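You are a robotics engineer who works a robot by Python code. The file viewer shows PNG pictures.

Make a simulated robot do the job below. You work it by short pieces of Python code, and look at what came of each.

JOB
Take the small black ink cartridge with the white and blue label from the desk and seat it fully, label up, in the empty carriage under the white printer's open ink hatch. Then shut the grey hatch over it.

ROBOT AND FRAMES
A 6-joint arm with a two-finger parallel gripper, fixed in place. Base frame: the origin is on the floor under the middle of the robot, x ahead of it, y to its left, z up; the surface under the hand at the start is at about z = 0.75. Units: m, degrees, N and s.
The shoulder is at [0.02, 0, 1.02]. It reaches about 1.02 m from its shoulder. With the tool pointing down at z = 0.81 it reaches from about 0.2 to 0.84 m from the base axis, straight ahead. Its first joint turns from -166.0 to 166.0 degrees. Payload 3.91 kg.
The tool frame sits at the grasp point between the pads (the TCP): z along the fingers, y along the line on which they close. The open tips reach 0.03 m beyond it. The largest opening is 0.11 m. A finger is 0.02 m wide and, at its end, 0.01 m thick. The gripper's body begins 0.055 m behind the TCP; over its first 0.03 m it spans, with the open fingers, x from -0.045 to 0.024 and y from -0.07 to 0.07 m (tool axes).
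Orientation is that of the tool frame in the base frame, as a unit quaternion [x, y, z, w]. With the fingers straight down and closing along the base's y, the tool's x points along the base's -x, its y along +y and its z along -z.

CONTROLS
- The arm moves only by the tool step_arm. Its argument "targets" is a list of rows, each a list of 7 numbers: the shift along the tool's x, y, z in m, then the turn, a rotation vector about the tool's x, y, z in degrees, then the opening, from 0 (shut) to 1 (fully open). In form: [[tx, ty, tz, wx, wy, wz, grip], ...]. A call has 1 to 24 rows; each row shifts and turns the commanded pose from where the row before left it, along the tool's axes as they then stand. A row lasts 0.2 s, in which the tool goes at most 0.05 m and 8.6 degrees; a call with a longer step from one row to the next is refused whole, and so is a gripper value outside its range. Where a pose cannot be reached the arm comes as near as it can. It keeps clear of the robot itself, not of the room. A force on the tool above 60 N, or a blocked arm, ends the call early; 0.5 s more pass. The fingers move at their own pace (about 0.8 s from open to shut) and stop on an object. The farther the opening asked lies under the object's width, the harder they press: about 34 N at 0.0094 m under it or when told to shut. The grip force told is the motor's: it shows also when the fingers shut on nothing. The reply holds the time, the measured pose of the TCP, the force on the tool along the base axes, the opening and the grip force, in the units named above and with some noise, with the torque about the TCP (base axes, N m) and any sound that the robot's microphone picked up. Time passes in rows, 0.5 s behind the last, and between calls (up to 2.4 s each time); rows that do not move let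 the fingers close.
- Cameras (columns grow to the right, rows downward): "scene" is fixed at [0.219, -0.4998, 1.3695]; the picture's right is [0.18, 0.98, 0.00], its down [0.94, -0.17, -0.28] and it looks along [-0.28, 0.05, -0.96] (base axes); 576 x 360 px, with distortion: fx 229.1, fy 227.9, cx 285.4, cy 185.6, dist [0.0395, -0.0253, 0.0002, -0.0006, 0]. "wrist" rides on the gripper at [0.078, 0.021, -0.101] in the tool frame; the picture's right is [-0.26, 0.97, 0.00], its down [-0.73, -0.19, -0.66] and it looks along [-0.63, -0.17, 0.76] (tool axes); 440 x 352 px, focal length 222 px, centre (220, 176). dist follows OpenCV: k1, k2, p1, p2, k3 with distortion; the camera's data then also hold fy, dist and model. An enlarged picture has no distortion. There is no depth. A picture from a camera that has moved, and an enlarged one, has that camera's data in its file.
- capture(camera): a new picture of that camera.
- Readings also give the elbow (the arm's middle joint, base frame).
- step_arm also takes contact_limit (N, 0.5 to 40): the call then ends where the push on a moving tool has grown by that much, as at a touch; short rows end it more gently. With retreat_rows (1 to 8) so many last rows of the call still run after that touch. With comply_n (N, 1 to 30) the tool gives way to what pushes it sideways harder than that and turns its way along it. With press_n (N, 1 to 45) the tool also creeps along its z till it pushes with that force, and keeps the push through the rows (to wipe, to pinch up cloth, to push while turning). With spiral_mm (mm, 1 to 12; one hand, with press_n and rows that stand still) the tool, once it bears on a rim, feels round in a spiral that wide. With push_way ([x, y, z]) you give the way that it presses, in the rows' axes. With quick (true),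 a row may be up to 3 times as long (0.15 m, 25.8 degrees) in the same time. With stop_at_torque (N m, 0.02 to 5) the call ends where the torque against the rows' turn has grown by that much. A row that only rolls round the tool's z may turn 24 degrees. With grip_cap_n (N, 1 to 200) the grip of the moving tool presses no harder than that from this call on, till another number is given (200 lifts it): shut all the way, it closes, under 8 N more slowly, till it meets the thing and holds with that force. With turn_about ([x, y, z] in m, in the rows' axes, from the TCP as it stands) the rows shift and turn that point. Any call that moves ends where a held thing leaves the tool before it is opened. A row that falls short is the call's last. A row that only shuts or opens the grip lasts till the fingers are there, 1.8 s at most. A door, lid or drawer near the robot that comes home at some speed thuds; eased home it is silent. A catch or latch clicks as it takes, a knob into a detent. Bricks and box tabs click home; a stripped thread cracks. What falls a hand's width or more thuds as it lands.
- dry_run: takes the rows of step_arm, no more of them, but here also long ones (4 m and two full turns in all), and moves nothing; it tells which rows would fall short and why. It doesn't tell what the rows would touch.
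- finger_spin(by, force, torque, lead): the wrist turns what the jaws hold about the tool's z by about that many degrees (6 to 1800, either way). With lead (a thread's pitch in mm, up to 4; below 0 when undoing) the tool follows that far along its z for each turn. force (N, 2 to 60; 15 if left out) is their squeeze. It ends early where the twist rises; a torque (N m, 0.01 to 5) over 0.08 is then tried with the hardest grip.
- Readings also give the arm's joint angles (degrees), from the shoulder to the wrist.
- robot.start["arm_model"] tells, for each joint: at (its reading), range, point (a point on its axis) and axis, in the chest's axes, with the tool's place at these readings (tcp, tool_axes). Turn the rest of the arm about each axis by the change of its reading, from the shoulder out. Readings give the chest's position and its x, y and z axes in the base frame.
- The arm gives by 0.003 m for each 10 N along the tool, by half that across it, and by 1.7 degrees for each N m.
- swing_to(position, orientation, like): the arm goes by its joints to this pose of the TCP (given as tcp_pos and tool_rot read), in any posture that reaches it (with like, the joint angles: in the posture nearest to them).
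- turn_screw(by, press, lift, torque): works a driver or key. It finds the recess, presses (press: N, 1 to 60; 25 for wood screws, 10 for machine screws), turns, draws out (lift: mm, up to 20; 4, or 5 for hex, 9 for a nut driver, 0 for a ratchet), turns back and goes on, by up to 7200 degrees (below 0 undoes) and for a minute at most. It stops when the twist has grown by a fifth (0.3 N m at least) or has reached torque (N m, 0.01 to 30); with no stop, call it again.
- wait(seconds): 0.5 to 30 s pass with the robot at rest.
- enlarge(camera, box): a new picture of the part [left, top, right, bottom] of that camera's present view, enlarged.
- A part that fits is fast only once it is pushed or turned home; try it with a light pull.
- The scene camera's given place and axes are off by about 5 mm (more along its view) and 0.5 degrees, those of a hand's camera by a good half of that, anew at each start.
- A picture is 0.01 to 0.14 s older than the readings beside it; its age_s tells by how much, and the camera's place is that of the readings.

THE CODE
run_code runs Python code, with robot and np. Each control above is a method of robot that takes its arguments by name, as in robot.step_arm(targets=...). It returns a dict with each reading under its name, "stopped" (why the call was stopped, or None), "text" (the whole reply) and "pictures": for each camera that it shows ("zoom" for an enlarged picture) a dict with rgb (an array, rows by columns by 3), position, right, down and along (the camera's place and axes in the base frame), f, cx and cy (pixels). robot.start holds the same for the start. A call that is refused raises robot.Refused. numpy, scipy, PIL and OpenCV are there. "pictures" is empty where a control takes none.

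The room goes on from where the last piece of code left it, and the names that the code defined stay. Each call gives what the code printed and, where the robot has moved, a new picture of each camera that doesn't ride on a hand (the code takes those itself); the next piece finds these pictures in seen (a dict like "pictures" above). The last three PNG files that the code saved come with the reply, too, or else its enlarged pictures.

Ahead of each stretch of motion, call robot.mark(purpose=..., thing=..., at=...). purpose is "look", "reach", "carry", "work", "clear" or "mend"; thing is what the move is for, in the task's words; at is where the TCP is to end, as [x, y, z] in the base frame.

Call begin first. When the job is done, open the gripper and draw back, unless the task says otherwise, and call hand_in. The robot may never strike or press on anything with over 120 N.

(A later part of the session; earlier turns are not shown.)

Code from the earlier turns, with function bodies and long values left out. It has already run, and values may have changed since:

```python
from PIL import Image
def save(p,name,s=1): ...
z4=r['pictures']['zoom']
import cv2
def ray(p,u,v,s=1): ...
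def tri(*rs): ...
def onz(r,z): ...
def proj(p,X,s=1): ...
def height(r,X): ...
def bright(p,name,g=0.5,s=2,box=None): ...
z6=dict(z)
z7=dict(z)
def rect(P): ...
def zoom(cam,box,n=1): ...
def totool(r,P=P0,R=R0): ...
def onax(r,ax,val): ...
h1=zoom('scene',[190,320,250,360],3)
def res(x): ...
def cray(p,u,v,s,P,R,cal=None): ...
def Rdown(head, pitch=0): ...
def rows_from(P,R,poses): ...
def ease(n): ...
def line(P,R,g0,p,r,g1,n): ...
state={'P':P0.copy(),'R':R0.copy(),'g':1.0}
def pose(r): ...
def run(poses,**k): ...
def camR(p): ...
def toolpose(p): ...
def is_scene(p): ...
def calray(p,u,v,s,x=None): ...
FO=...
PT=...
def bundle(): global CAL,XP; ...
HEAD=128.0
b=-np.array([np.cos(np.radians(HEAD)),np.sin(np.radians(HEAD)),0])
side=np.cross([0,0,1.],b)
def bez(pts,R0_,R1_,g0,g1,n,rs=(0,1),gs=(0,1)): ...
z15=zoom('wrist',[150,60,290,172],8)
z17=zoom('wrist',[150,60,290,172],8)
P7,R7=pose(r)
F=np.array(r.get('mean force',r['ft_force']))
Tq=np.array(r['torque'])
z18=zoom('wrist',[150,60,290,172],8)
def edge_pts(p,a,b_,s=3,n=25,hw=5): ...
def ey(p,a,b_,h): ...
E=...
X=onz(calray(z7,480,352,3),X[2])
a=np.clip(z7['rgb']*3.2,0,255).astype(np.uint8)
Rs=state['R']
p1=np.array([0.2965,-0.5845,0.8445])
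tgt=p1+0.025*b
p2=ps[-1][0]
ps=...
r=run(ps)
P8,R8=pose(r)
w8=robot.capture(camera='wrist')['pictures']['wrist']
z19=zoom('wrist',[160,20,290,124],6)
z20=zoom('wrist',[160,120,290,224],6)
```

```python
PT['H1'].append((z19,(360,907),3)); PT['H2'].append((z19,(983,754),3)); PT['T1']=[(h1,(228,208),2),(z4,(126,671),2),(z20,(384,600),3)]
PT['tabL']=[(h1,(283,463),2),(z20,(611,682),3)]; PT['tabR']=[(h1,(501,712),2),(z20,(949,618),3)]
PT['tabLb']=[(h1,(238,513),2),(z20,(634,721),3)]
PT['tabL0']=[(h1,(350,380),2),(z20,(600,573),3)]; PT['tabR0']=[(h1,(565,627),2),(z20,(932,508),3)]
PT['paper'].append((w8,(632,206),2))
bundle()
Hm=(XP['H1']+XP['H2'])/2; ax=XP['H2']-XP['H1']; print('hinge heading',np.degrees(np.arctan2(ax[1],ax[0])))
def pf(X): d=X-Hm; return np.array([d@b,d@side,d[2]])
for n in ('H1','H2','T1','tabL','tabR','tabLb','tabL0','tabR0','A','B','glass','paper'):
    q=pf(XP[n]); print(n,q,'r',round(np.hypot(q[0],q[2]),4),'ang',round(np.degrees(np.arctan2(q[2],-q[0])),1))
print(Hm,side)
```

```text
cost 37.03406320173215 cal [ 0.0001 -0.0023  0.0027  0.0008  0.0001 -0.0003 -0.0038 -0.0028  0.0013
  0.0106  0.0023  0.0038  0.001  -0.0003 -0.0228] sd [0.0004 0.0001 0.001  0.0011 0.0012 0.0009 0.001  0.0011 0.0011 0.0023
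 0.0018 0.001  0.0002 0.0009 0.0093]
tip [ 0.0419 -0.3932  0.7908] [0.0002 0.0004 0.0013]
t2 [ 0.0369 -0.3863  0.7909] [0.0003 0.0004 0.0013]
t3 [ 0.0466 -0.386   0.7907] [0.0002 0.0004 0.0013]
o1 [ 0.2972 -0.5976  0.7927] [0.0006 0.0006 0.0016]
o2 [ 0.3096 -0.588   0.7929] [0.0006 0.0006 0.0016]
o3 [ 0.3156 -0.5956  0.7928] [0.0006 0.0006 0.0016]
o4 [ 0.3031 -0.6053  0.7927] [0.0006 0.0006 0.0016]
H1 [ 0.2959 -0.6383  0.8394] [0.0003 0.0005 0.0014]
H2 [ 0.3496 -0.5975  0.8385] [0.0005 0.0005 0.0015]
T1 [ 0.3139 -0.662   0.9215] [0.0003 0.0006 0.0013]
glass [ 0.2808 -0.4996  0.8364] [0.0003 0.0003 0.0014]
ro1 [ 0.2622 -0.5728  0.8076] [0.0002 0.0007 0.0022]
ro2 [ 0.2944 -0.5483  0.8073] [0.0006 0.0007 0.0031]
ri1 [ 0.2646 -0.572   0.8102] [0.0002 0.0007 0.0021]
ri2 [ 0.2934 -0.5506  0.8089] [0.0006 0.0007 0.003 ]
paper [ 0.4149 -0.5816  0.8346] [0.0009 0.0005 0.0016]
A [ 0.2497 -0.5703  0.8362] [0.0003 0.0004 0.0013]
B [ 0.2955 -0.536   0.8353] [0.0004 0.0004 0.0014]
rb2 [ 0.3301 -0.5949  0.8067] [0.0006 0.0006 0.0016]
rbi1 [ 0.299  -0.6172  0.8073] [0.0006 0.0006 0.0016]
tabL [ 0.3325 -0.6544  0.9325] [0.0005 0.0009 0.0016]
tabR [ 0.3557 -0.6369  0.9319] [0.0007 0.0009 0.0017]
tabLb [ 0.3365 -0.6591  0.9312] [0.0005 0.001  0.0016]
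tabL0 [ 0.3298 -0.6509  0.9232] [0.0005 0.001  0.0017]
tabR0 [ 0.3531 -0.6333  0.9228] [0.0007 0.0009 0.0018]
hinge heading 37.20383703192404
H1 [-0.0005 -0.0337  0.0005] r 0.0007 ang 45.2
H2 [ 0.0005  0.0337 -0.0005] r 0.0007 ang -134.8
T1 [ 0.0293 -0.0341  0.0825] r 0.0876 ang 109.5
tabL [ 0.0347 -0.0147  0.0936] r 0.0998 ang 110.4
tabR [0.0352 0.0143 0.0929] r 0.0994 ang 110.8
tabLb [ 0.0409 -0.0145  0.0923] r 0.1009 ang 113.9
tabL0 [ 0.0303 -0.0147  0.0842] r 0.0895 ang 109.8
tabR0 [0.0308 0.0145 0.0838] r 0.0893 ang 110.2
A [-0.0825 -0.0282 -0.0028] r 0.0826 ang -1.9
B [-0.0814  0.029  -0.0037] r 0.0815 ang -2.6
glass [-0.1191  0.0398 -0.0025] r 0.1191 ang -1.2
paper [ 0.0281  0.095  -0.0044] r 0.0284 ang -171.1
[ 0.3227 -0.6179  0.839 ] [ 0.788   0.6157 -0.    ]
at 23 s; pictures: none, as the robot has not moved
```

```python
HEAD2=127.8
b=-np.array([np.cos(np.radians(HEAD2)),np.sin(np.radians(HEAD2)),0]); side=np.cross([0,0,1.],b)
Pc8,Rc8=toolpose(z20)
off=state['P']-Pc8; print('cmd - cam pose',off)
tabc=(XP['tabL']+XP['tabR'])/2; v0=(tabc-Hm)@side; print(v0)
G=Hm+0.0365*b+v0*side+[0,0,0.0886]
tcp=G-0.005*b+[0,0,-0.003+0.030]
tgt=tcp+off; Ps=state['P']
ps=bez([Ps,Ps+0.03*b,np.r_[tgt[:2],tgt[2]+0.012],tgt],state['R'],Rdown(HEAD2),0.48,0.38,6)
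robot.mark(purpose='reach',thing='grey hatch',at=tcp.tolist())
r=run(ps); P9,R9=pose(r)
z21=zoom('wrist',[165,95,285,191],6); bright(z21,'z21.png',0.9,3); print(toolpose(z21)[0]-tcp, P9-tcp)
w9=robot.capture(camera='wrist')['pictures']['wrist']; save(w9,'w9.png',2)
```

```text
cmd - cam pose [-0.0016  0.0007  0.0022]
-9.071594665644678e-05
time_s: 24.9
tcp_pos: [0.3408, -0.6436, 0.9548]
tool_rot: [0.438, 0.899, 0.0, -0.002]
ft_force: [0.6, -0.5, 0.1]
torque: [0.02, -0.01, -0.01]
finger_gap: 0.0419
gripper_force: 0.1
joint angles: [63.4, 56.8, 0.0, 45.7, -0.2, 77.6, -11.5]
elbow: [0.1705, -0.3013, 1.2745]
joints allow a turn about the tool's z of: [180.0, -160.0]
chest position: [-0.0006, -0.0005, 1.0206]
chest axes: [[1.0, 0.0, 0.0], [0.0, 1.0, 0.0], [0.0, 0.0, 1.0]]
err [ 0.0005 -0.0015 -0.002 ] [0.1008 0.2058 0.2486]
[-0.0012  0.0008  0.0002] [-0.0012 -0.0007  0.0002]
at 25 s; pictures: scene, z21.png, w9.png
```

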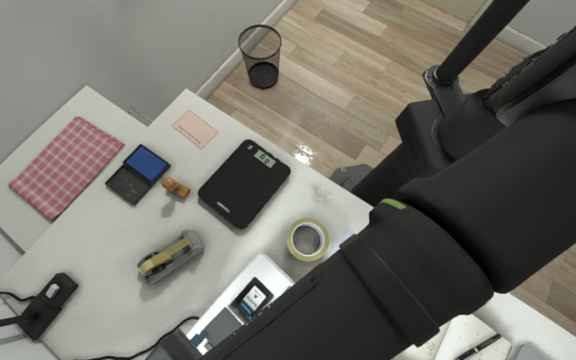

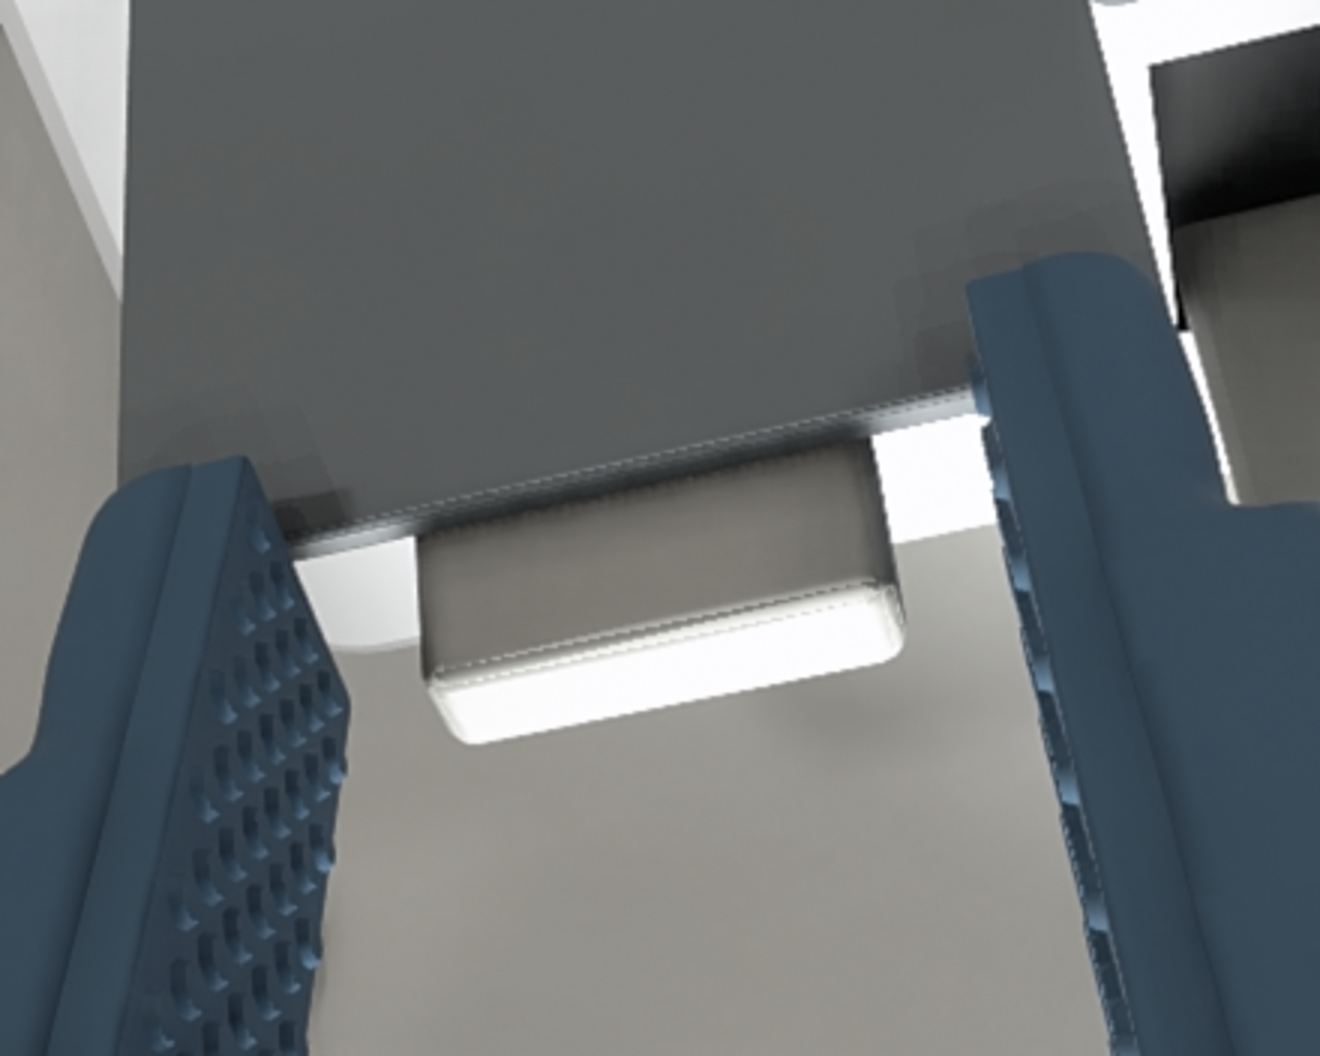

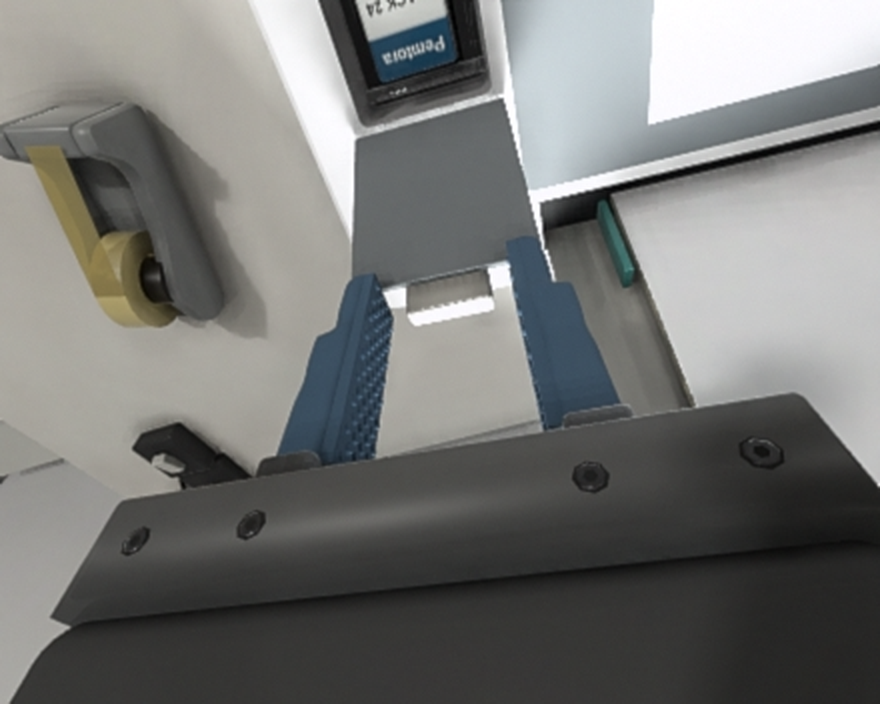

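```python
PT['tabL'].append((z21,(423,680),3)); PT['tabR'].append((z21,(897,581),3)); PT['tabLb'].append((z21,(460,747),3))
PT['tabL0'].append((z21,(414,536),3)); PT['tabR0'].append((z21,(872,435),3))
PT['H1'].append((w9,(355,139),2)); PT['H2'].append((w9,(503,98),2)); PT['paper'].append((w9,(648,124),2))
FO+=[(z21,(246,455),3,(0.01,-0.021,0.03)),(z21,(352,703),3,(-0.01,-0.021,0.03)),(z21,(966,286),3,(0.01,0.021,0.03))]
bundle()
Pc9,Rc9=toolpose(z21)
for n in ('tabL','tabR','tabLb','tabL0','tabR0','T1','H1','H2','A','B'): print(n,Rc9.T@(XP[n]-Pc9))
```

```text
cost 62.98488049086762 cal [-0.0001 -0.0022  0.0029  0.0019  0.0004 -0.0003 -0.0046 -0.0017  0.0003
  0.0085  0.0014  0.0043  0.0008 -0.0004 -0.0288] sd [0.0003 0.0001 0.001  0.001  0.0011 0.0008 0.001  0.001  0.001  0.0021
 0.0018 0.0009 0.0001 0.0009 0.008 ]
tip [ 0.0419 -0.3935  0.7904] [0.0002 0.0004 0.0012]
t2 [ 0.0369 -0.3866  0.7905] [0.0002 0.0004 0.0012]
t3 [ 0.0466 -0.3863  0.7904] [0.0002 0.0004 0.0013]
o1 [ 0.2968 -0.5975  0.7933] [0.0006 0.0006 0.0015]
o2 [ 0.3092 -0.5879  0.7935] [0.0006 0.0005 0.0015]
o3 [ 0.3152 -0.5955  0.7935] [0.0006 0.0006 0.0016]
o4 [ 0.3027 -0.6052  0.7933] [0.0006 0.0006 0.0015]
H1 [ 0.2951 -0.6377  0.8409] [0.0002 0.0004 0.0013]
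H2 [ 0.3484 -0.5972  0.84  ] [0.0003 0.0003 0.0013]
T1 [ 0.3137 -0.6617  0.9219] [0.0003 0.0006 0.0012]
glass [ 0.2806 -0.4997  0.8367] [0.0003 0.0003 0.0013]
ro1 [ 0.2621 -0.5728  0.808 ] [0.0002 0.0007 0.0021]
ro2 [ 0.294  -0.5481  0.8088] [0.0006 0.0007 0.0031]
ri1 [ 0.2646 -0.572   0.8106] [0.0002 0.0007 0.0021]
ri2 [ 0.2931 -0.5504  0.8103] [0.0006 0.0007 0.0029]
paper [ 0.4134 -0.5813  0.8359] [0.0006 0.0004 0.0013]
A [ 0.2496 -0.5703  0.8365] [0.0003 0.0004 0.0013]
B [ 0.2953 -0.536   0.8356] [0.0003 0.0003 0.0014]
rb2 [ 0.3296 -0.5947  0.8073] [0.0006 0.0005 0.0015]
rbi1 [ 0.2986 -0.617   0.8079] [0.0006 0.0006 0.0015]
tabL [ 0.3316 -0.6531  0.9341] [0.0004 0.0008 0.0015]
tabR [ 0.3547 -0.636   0.9333] [0.0006 0.0008 0.0016]
tabLb [ 0.3357 -0.658   0.9325] [0.0004 0.0008 0.0015]
tabL0 [ 0.329  -0.6497  0.9247] [0.0004 0.0008 0.0015]
tabR0 [ 0.3519 -0.6322  0.9246] [0.0006 0.0008 0.0017]
tabL [-0.0031 -0.0139  0.0207]
tabR [-0.0039  0.0148  0.0215]
tabLb [-0.0095 -0.0137  0.0223]
tabL0 [ 0.0011 -0.0138  0.0301]
tabR0 [0.0008 0.015  0.0302]
T1 [ 0.0012 -0.0333  0.033 ]
H1 [ 0.0313 -0.0329  0.1141]
H2 [0.0302 0.034  0.1148]
A [ 0.1123 -0.0271  0.1188]
B [0.1111 0.0301 0.1195]
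at 25 s; pictures: none, as the robot has not moved
```

```python
Rs=state['R']; p=state['P']+Rs@np.array([0,0.0005,-0.0005])
robot.mark(purpose='reach',thing='grey hatch',at=(P9+Rs@np.array([0,0.0005,-0.0005])).tolist())
r=run([(p,Rs,0.3),(p,Rs,0.0),(p,Rs,0.0)],grip_cap_n=8); P10,R10=pose(r)
z22=zoom('wrist',[165,95,285,191],4); bright(z22,'z22.png',0.9,2)
```

```text
time_s: 26.5
tcp_pos: [0.3403, -0.6439, 0.9549]
tool_rot: [0.438, 0.899, 0.0, -0.001]
ft_force: [0.0, -0.7, 0.2]
mean force: [-0.59, -0.3, 0.08]
torque: [0.0, -0.01, -0.06]
finger_gap: 0.0295
gripper_force: 8.7
joint angles: [63.5, 56.8, 0.0, 45.7, -0.1, 77.6, -11.5]
elbow: [0.1705, -0.3013, 1.2745]
joints allow a turn about the tool's z of: [180.0, -160.0]
chest position: [-0.0006, -0.0005, 1.0206]
chest axes: [[1.0, 0.0, 0.0], [0.0, 1.0, 0.0], [0.0, 0.0, 1.0]]
err [-0.0004 -0.0021 -0.0024] [0.0504 0.1029 0.2486]
at 27 s; pictures: scene, z22.png
```

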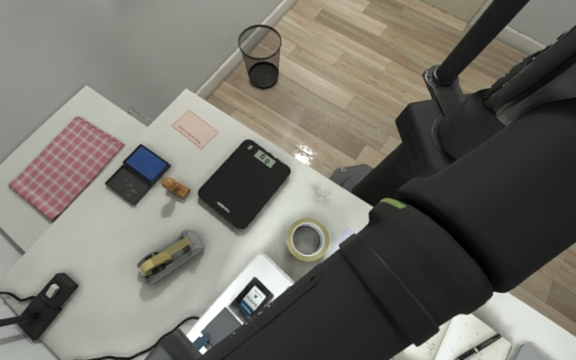

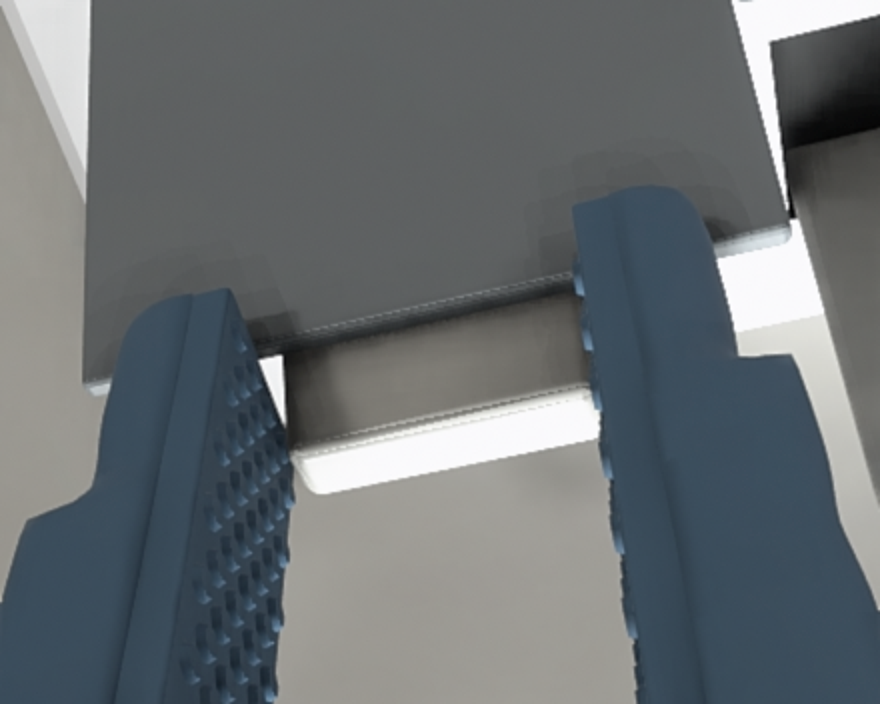

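```python
rr=0.0956; a0=np.radians(111.1); Rs=state['R']; Pa0=state['P'].copy()
def arc(deg,dr=0.0):
    a=np.radians(deg); return Pa0-b*((rr+dr)*np.cos(a)-rr*np.cos(a0))+np.array([0,0,(rr+dr)*np.sin(a)-rr*np.sin(a0)])
angs=111.1+(12-111.1)*ease(18)
ps=[(arc(a),Rs,0.0) for a in angs]
robot.mark(purpose='work',thing='grey hatch',at=(ps[-1][0]+P10-Pa0).tolist())
r=run(ps); P11,R11=pose(r)
w11=robot.capture(camera='wrist')['pictures']['wrist']; save(w11,'w11.png',2)
z23=zoom('wrist',[165,95,285,191],4); bright(z23,'z23.png',0.9,3)
```

```text
time_s: 30.6
tcp_pos: [0.2624, -0.5408, 0.8858]
tool_rot: [0.44, 0.898, -0.001, -0.001]
ft_force: [-2.4, 2.5, 0.7]
torque: [0.02, 0.04, -0.08]
finger_gap: 0.0295
gripper_force: 9.0
joint angles: [65.9, 45.2, 0.0, 78.5, -0.2, 56.4, -13.5]
elbow: [0.1342, -0.2487, 1.338]
joints allow a turn about the tool's z of: [180.0, -150.0]
chest position: [-0.0007, -0.0004, 1.0206]
chest axes: [[1.0, 0.0, 0.0001], [0.0, 1.0, -0.0001], [-0.0001, 0.0001, 1.0]]
err [ 0.0001 -0.0001 -0.0022] [-0.0525  0.1533 -0.0076]
at 31 s; pictures: scene, w11.png, z23.png
```

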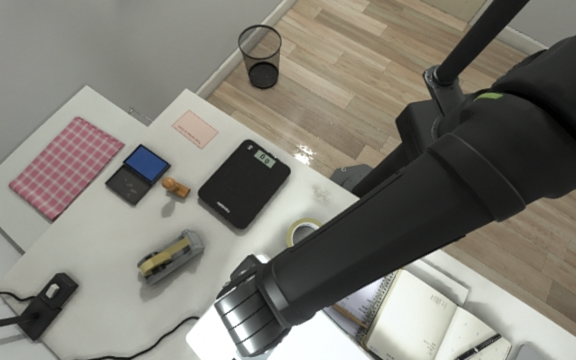

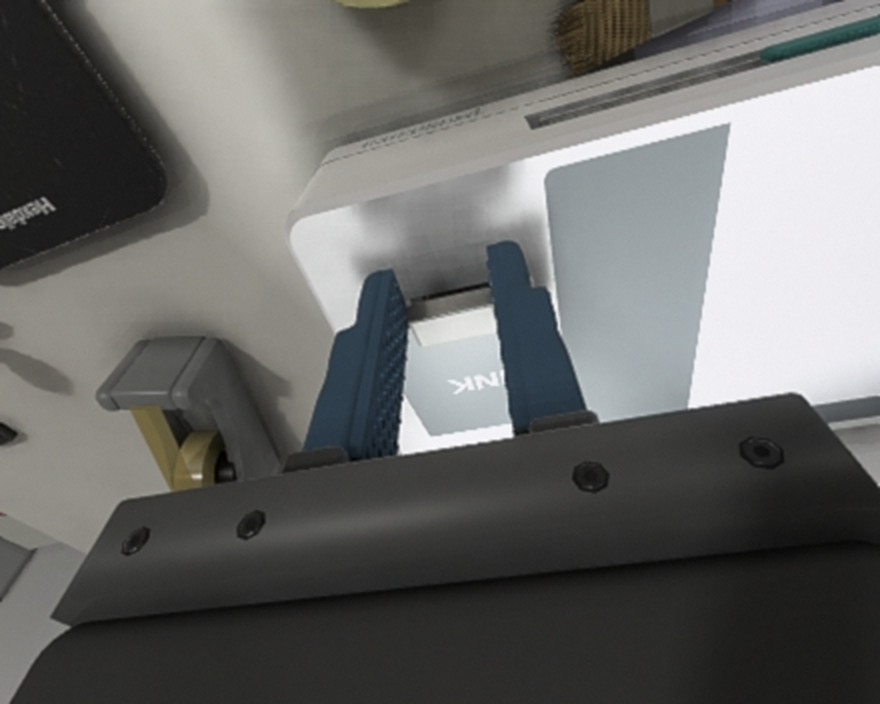

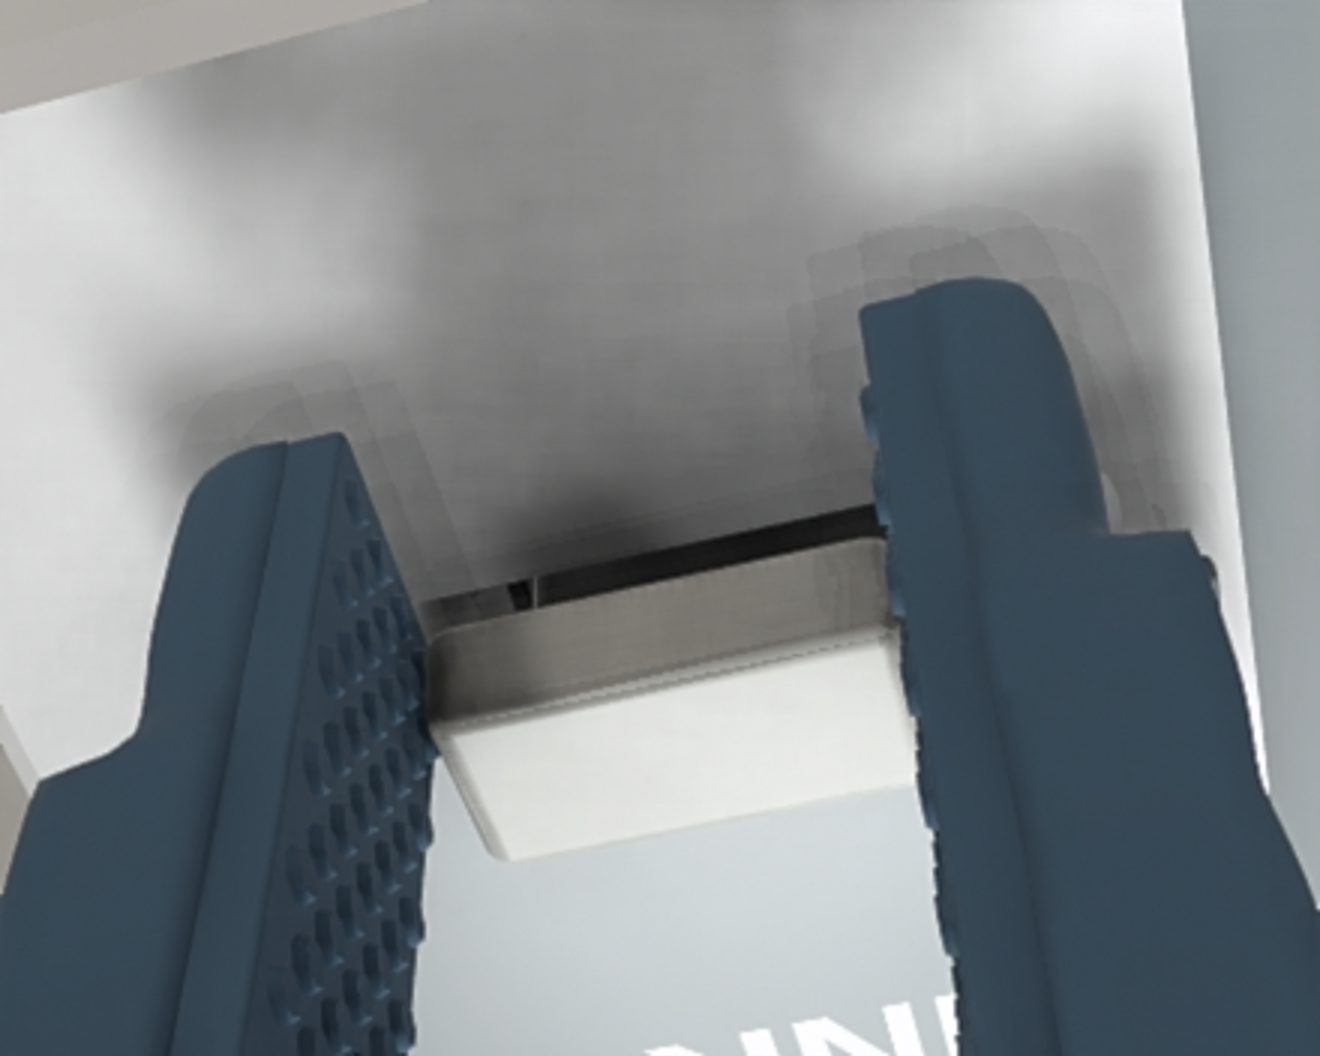

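```python
Pc,Rc=toolpose(z23)
for a in [(432,730),(428,632),(500,864)]: print(onax(totool(calray(z23,*a,3),Pc,Rc),1,-0.015))
ps=[(arc(a,0.0005),Rs,0.0) for a in (10,8,6,4.5,3,2,1,0,-1,-2)]
robot.mark(purpose='work',thing='grey hatch',at=(arc(0.5)+P11-state['P']).tolist())
r=run(ps,contact_limit=6); P12,R12=pose(r)
z24=zoom('wrist',[165,95,285,191],4); bright(z24,'z24.png',0.9,3); print(toolpose(z24)[0])
```

```text
[-0.0072 -0.015   0.0216]
[-0.005 -0.015  0.029]
[-0.0214 -0.015   0.025 ]
time_s: 32.9
tcp_pos: [0.26, -0.5397, 0.8683]
tool_rot: [0.441, 0.898, 0.0, -0.003]
ft_force: [-3.3, 0.4, 0.9]
torque: [0.0, 0.06, -0.03]
finger_gap: 0.0295
gripper_force: 8.6
joint angles: [65.9, 46.5, 0.0, 79.4, -0.3, 54.3, -13.4]
elbow: [0.1372, -0.259, 1.3297]
joints allow a turn about the tool's z of: [180.0, -150.0]
chest position: [-0.0007, -0.0005, 1.0206]
chest axes: [[1.0, 0.0, 0.0001], [0.0, 1.0, 0.0], [-0.0001, 0.0, 1.0]]
heard: thud
stopped in row 9: the force on the tool changed by as much as was asked; the commanded pose now lies on the row's line, as far along as the tool got
err [-0.0008 -0.001   0.0036] [ 0.1512  0.3086 -0.1105]
[ 0.2616 -0.5374  0.8691]
at 33 s; pictures: scene, z24.png
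```

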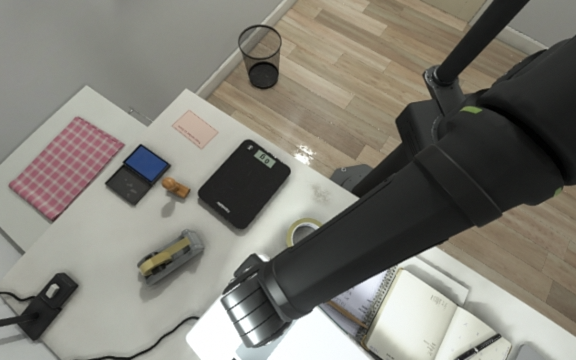

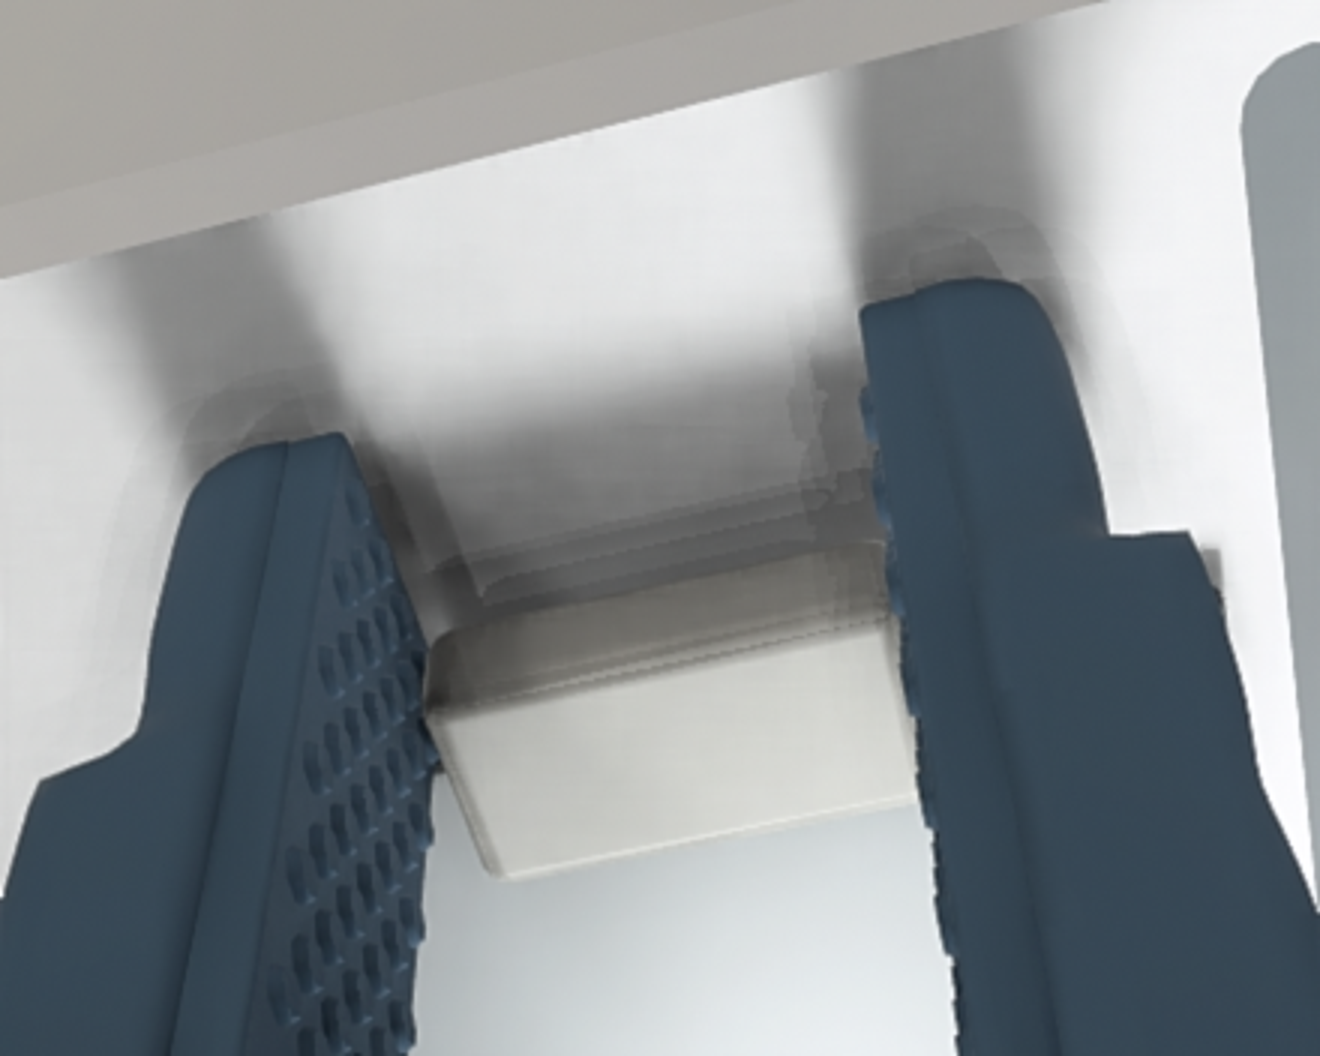

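```python
Rs=state['R']; Ps=state['P']
tgt=Ps-0.07*b+[0,0,0.13]
ps=[(Ps,Rs,0.36),(Ps,Rs,0.36),(Ps+[0,0,0.003],Rs,0.40)]
ps+=bez([ps[-1][0],Ps+[0,0,0.07],tgt],Rs,Rs,0.45,1.0,8)
robot.mark(purpose='clear',thing='grey hatch',at=tgt.tolist())
r=run(ps,grip_cap_n=200); P13,R13=pose(r)
w13=robot.capture(camera='wrist')['pictures']['wrist']; save(w13,'w13.png',2)
z25=zoom('wrist',[165,120,295,224],6); bright(z25,'z25.png',1.0,3)
z26=zoom('scene',[190,250,310,350],4); bright(z26,'z26.png',1.0,2)
```

```text
time_s: 36.2
tcp_pos: [0.2165, -0.4827, 0.9963]
tool_rot: [0.44, 0.898, 0.0, 0.001]
ft_force: [-0.2, 0.1, -0.2]
torque: [0.03, 0.01, 0.0]
finger_gap: 0.1101
gripper_force: 0.0
joint angles: [67.9, 28.6, 0.0, 87.4, 0.0, 63.9, -15.6]
elbow: [0.0852, -0.163, 1.4038]
joints allow a turn about the tool's z of: [180.0, -150.0]
chest position: [-0.0006, -0.0005, 1.0206]
chest axes: [[1.0, 0.0, 0.0], [0.0, 1.0, 0.0], [0.0, 0.0, 1.0]]
err [-0.0006  0.0017 -0.002 ] [-0.2017 -0.4114  0.1029]
at 36 s; pictures: scene, w13.png, z25.png, z26.png
```

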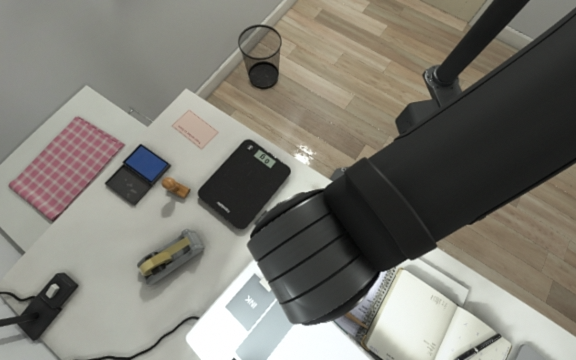

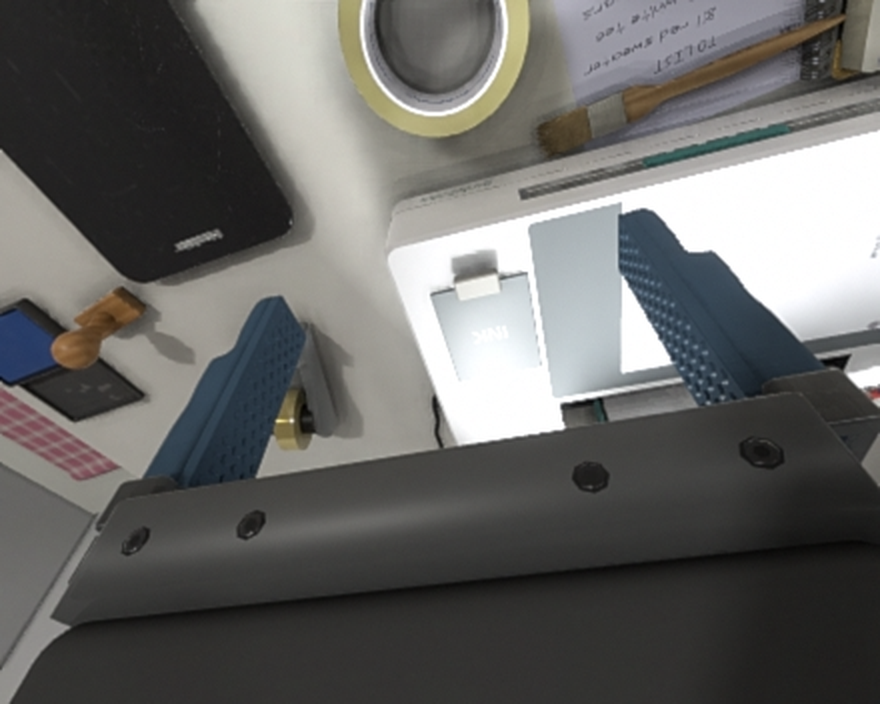

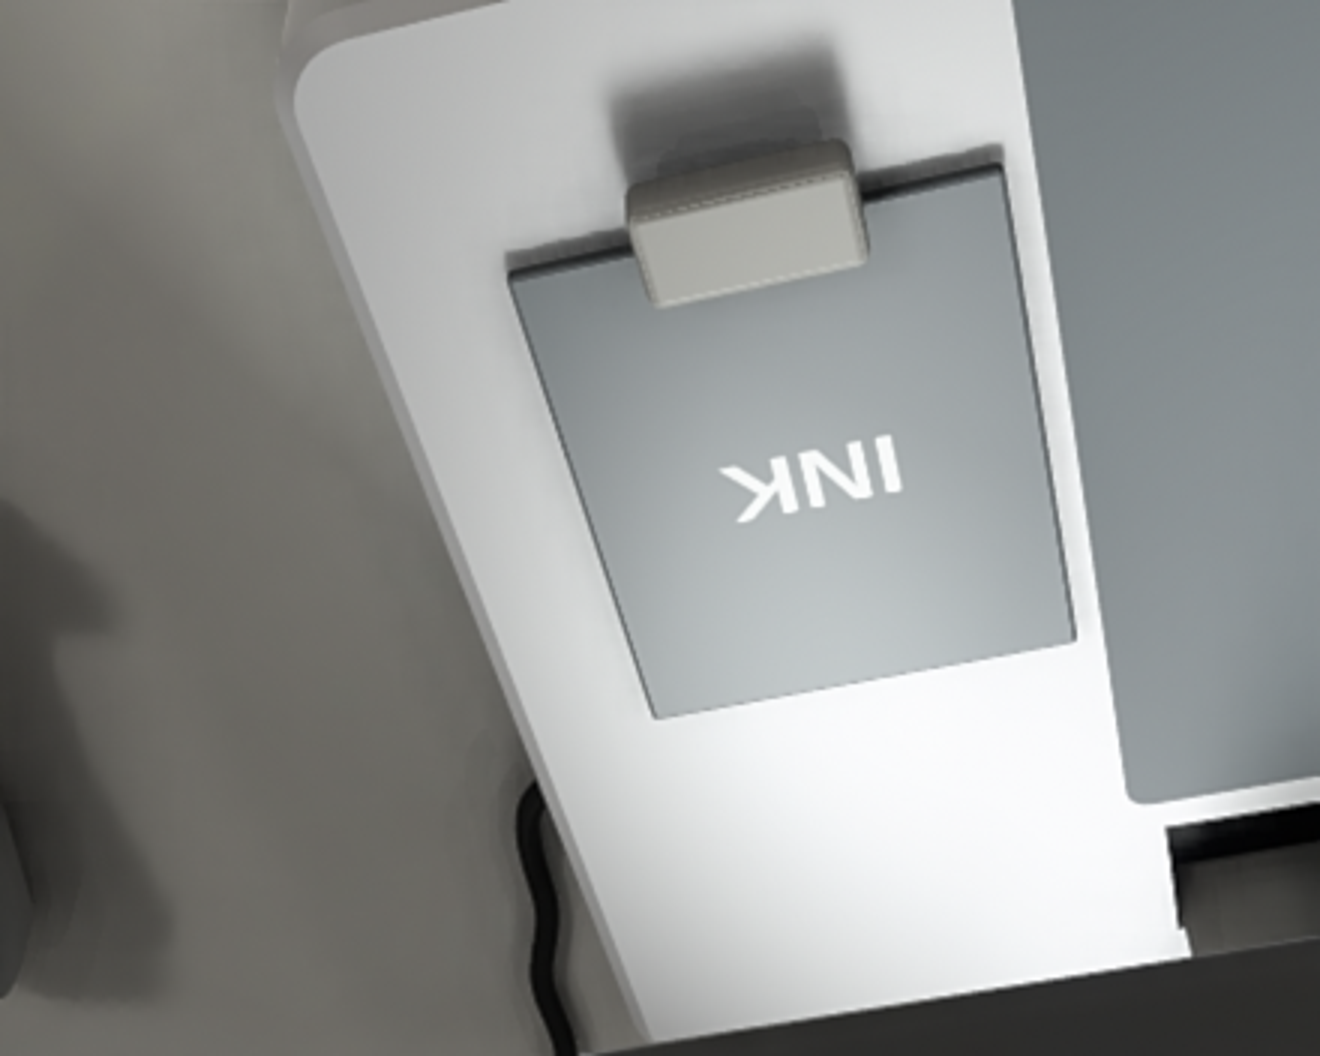

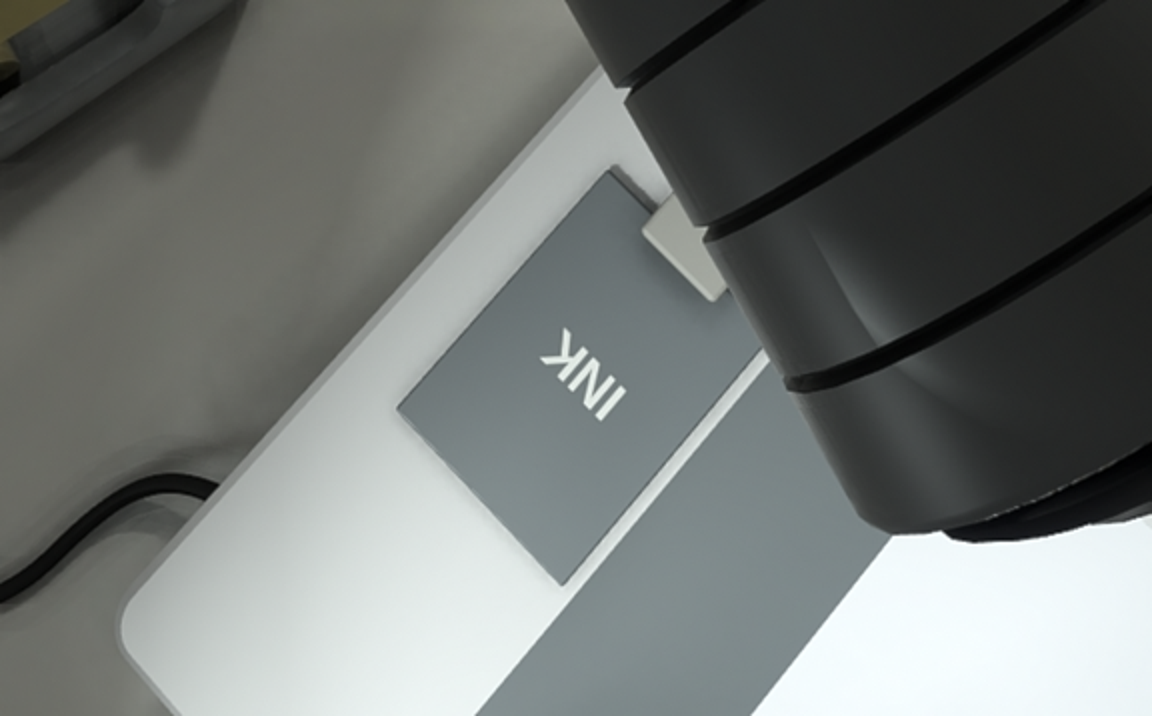

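```python
rect([onz(calray(z25,*a,3),0.8415) for a in [(509,281),(1003,168),(1076,641),(655,719)]])
for a,b_ in [((509,281),(611,171)),((655,719),(397,408)),((1076,641),(563,585))]:
    print(tri(calray(z25,*a,3),calray(z26,*b_,2)))
```

```text
[ 0.2441 -0.5686  0.8415] 0.0663 38.1
   [ 0.2963 -0.5277  0.8415] 0.0861 -52.4
   [ 0.3488 -0.5959  0.8415] 0.0663 -142.4
   [ 0.2963 -0.6364  0.8415] 0.0856 127.6
  centre [ 0.2964 -0.5822  0.8415]
(array([ 0.2437, -0.5684,  0.8419]), [0.0003, 0.0003])
(array([ 0.2963, -0.6379,  0.8401]), [0.0007, 0.0007])
(array([ 0.3489, -0.5968,  0.8407]), [0.0006, 0.0006])
at 36 s; pictures: none, as the robot has not moved
```

Request:
hand_in()

```text
Handed in.
```

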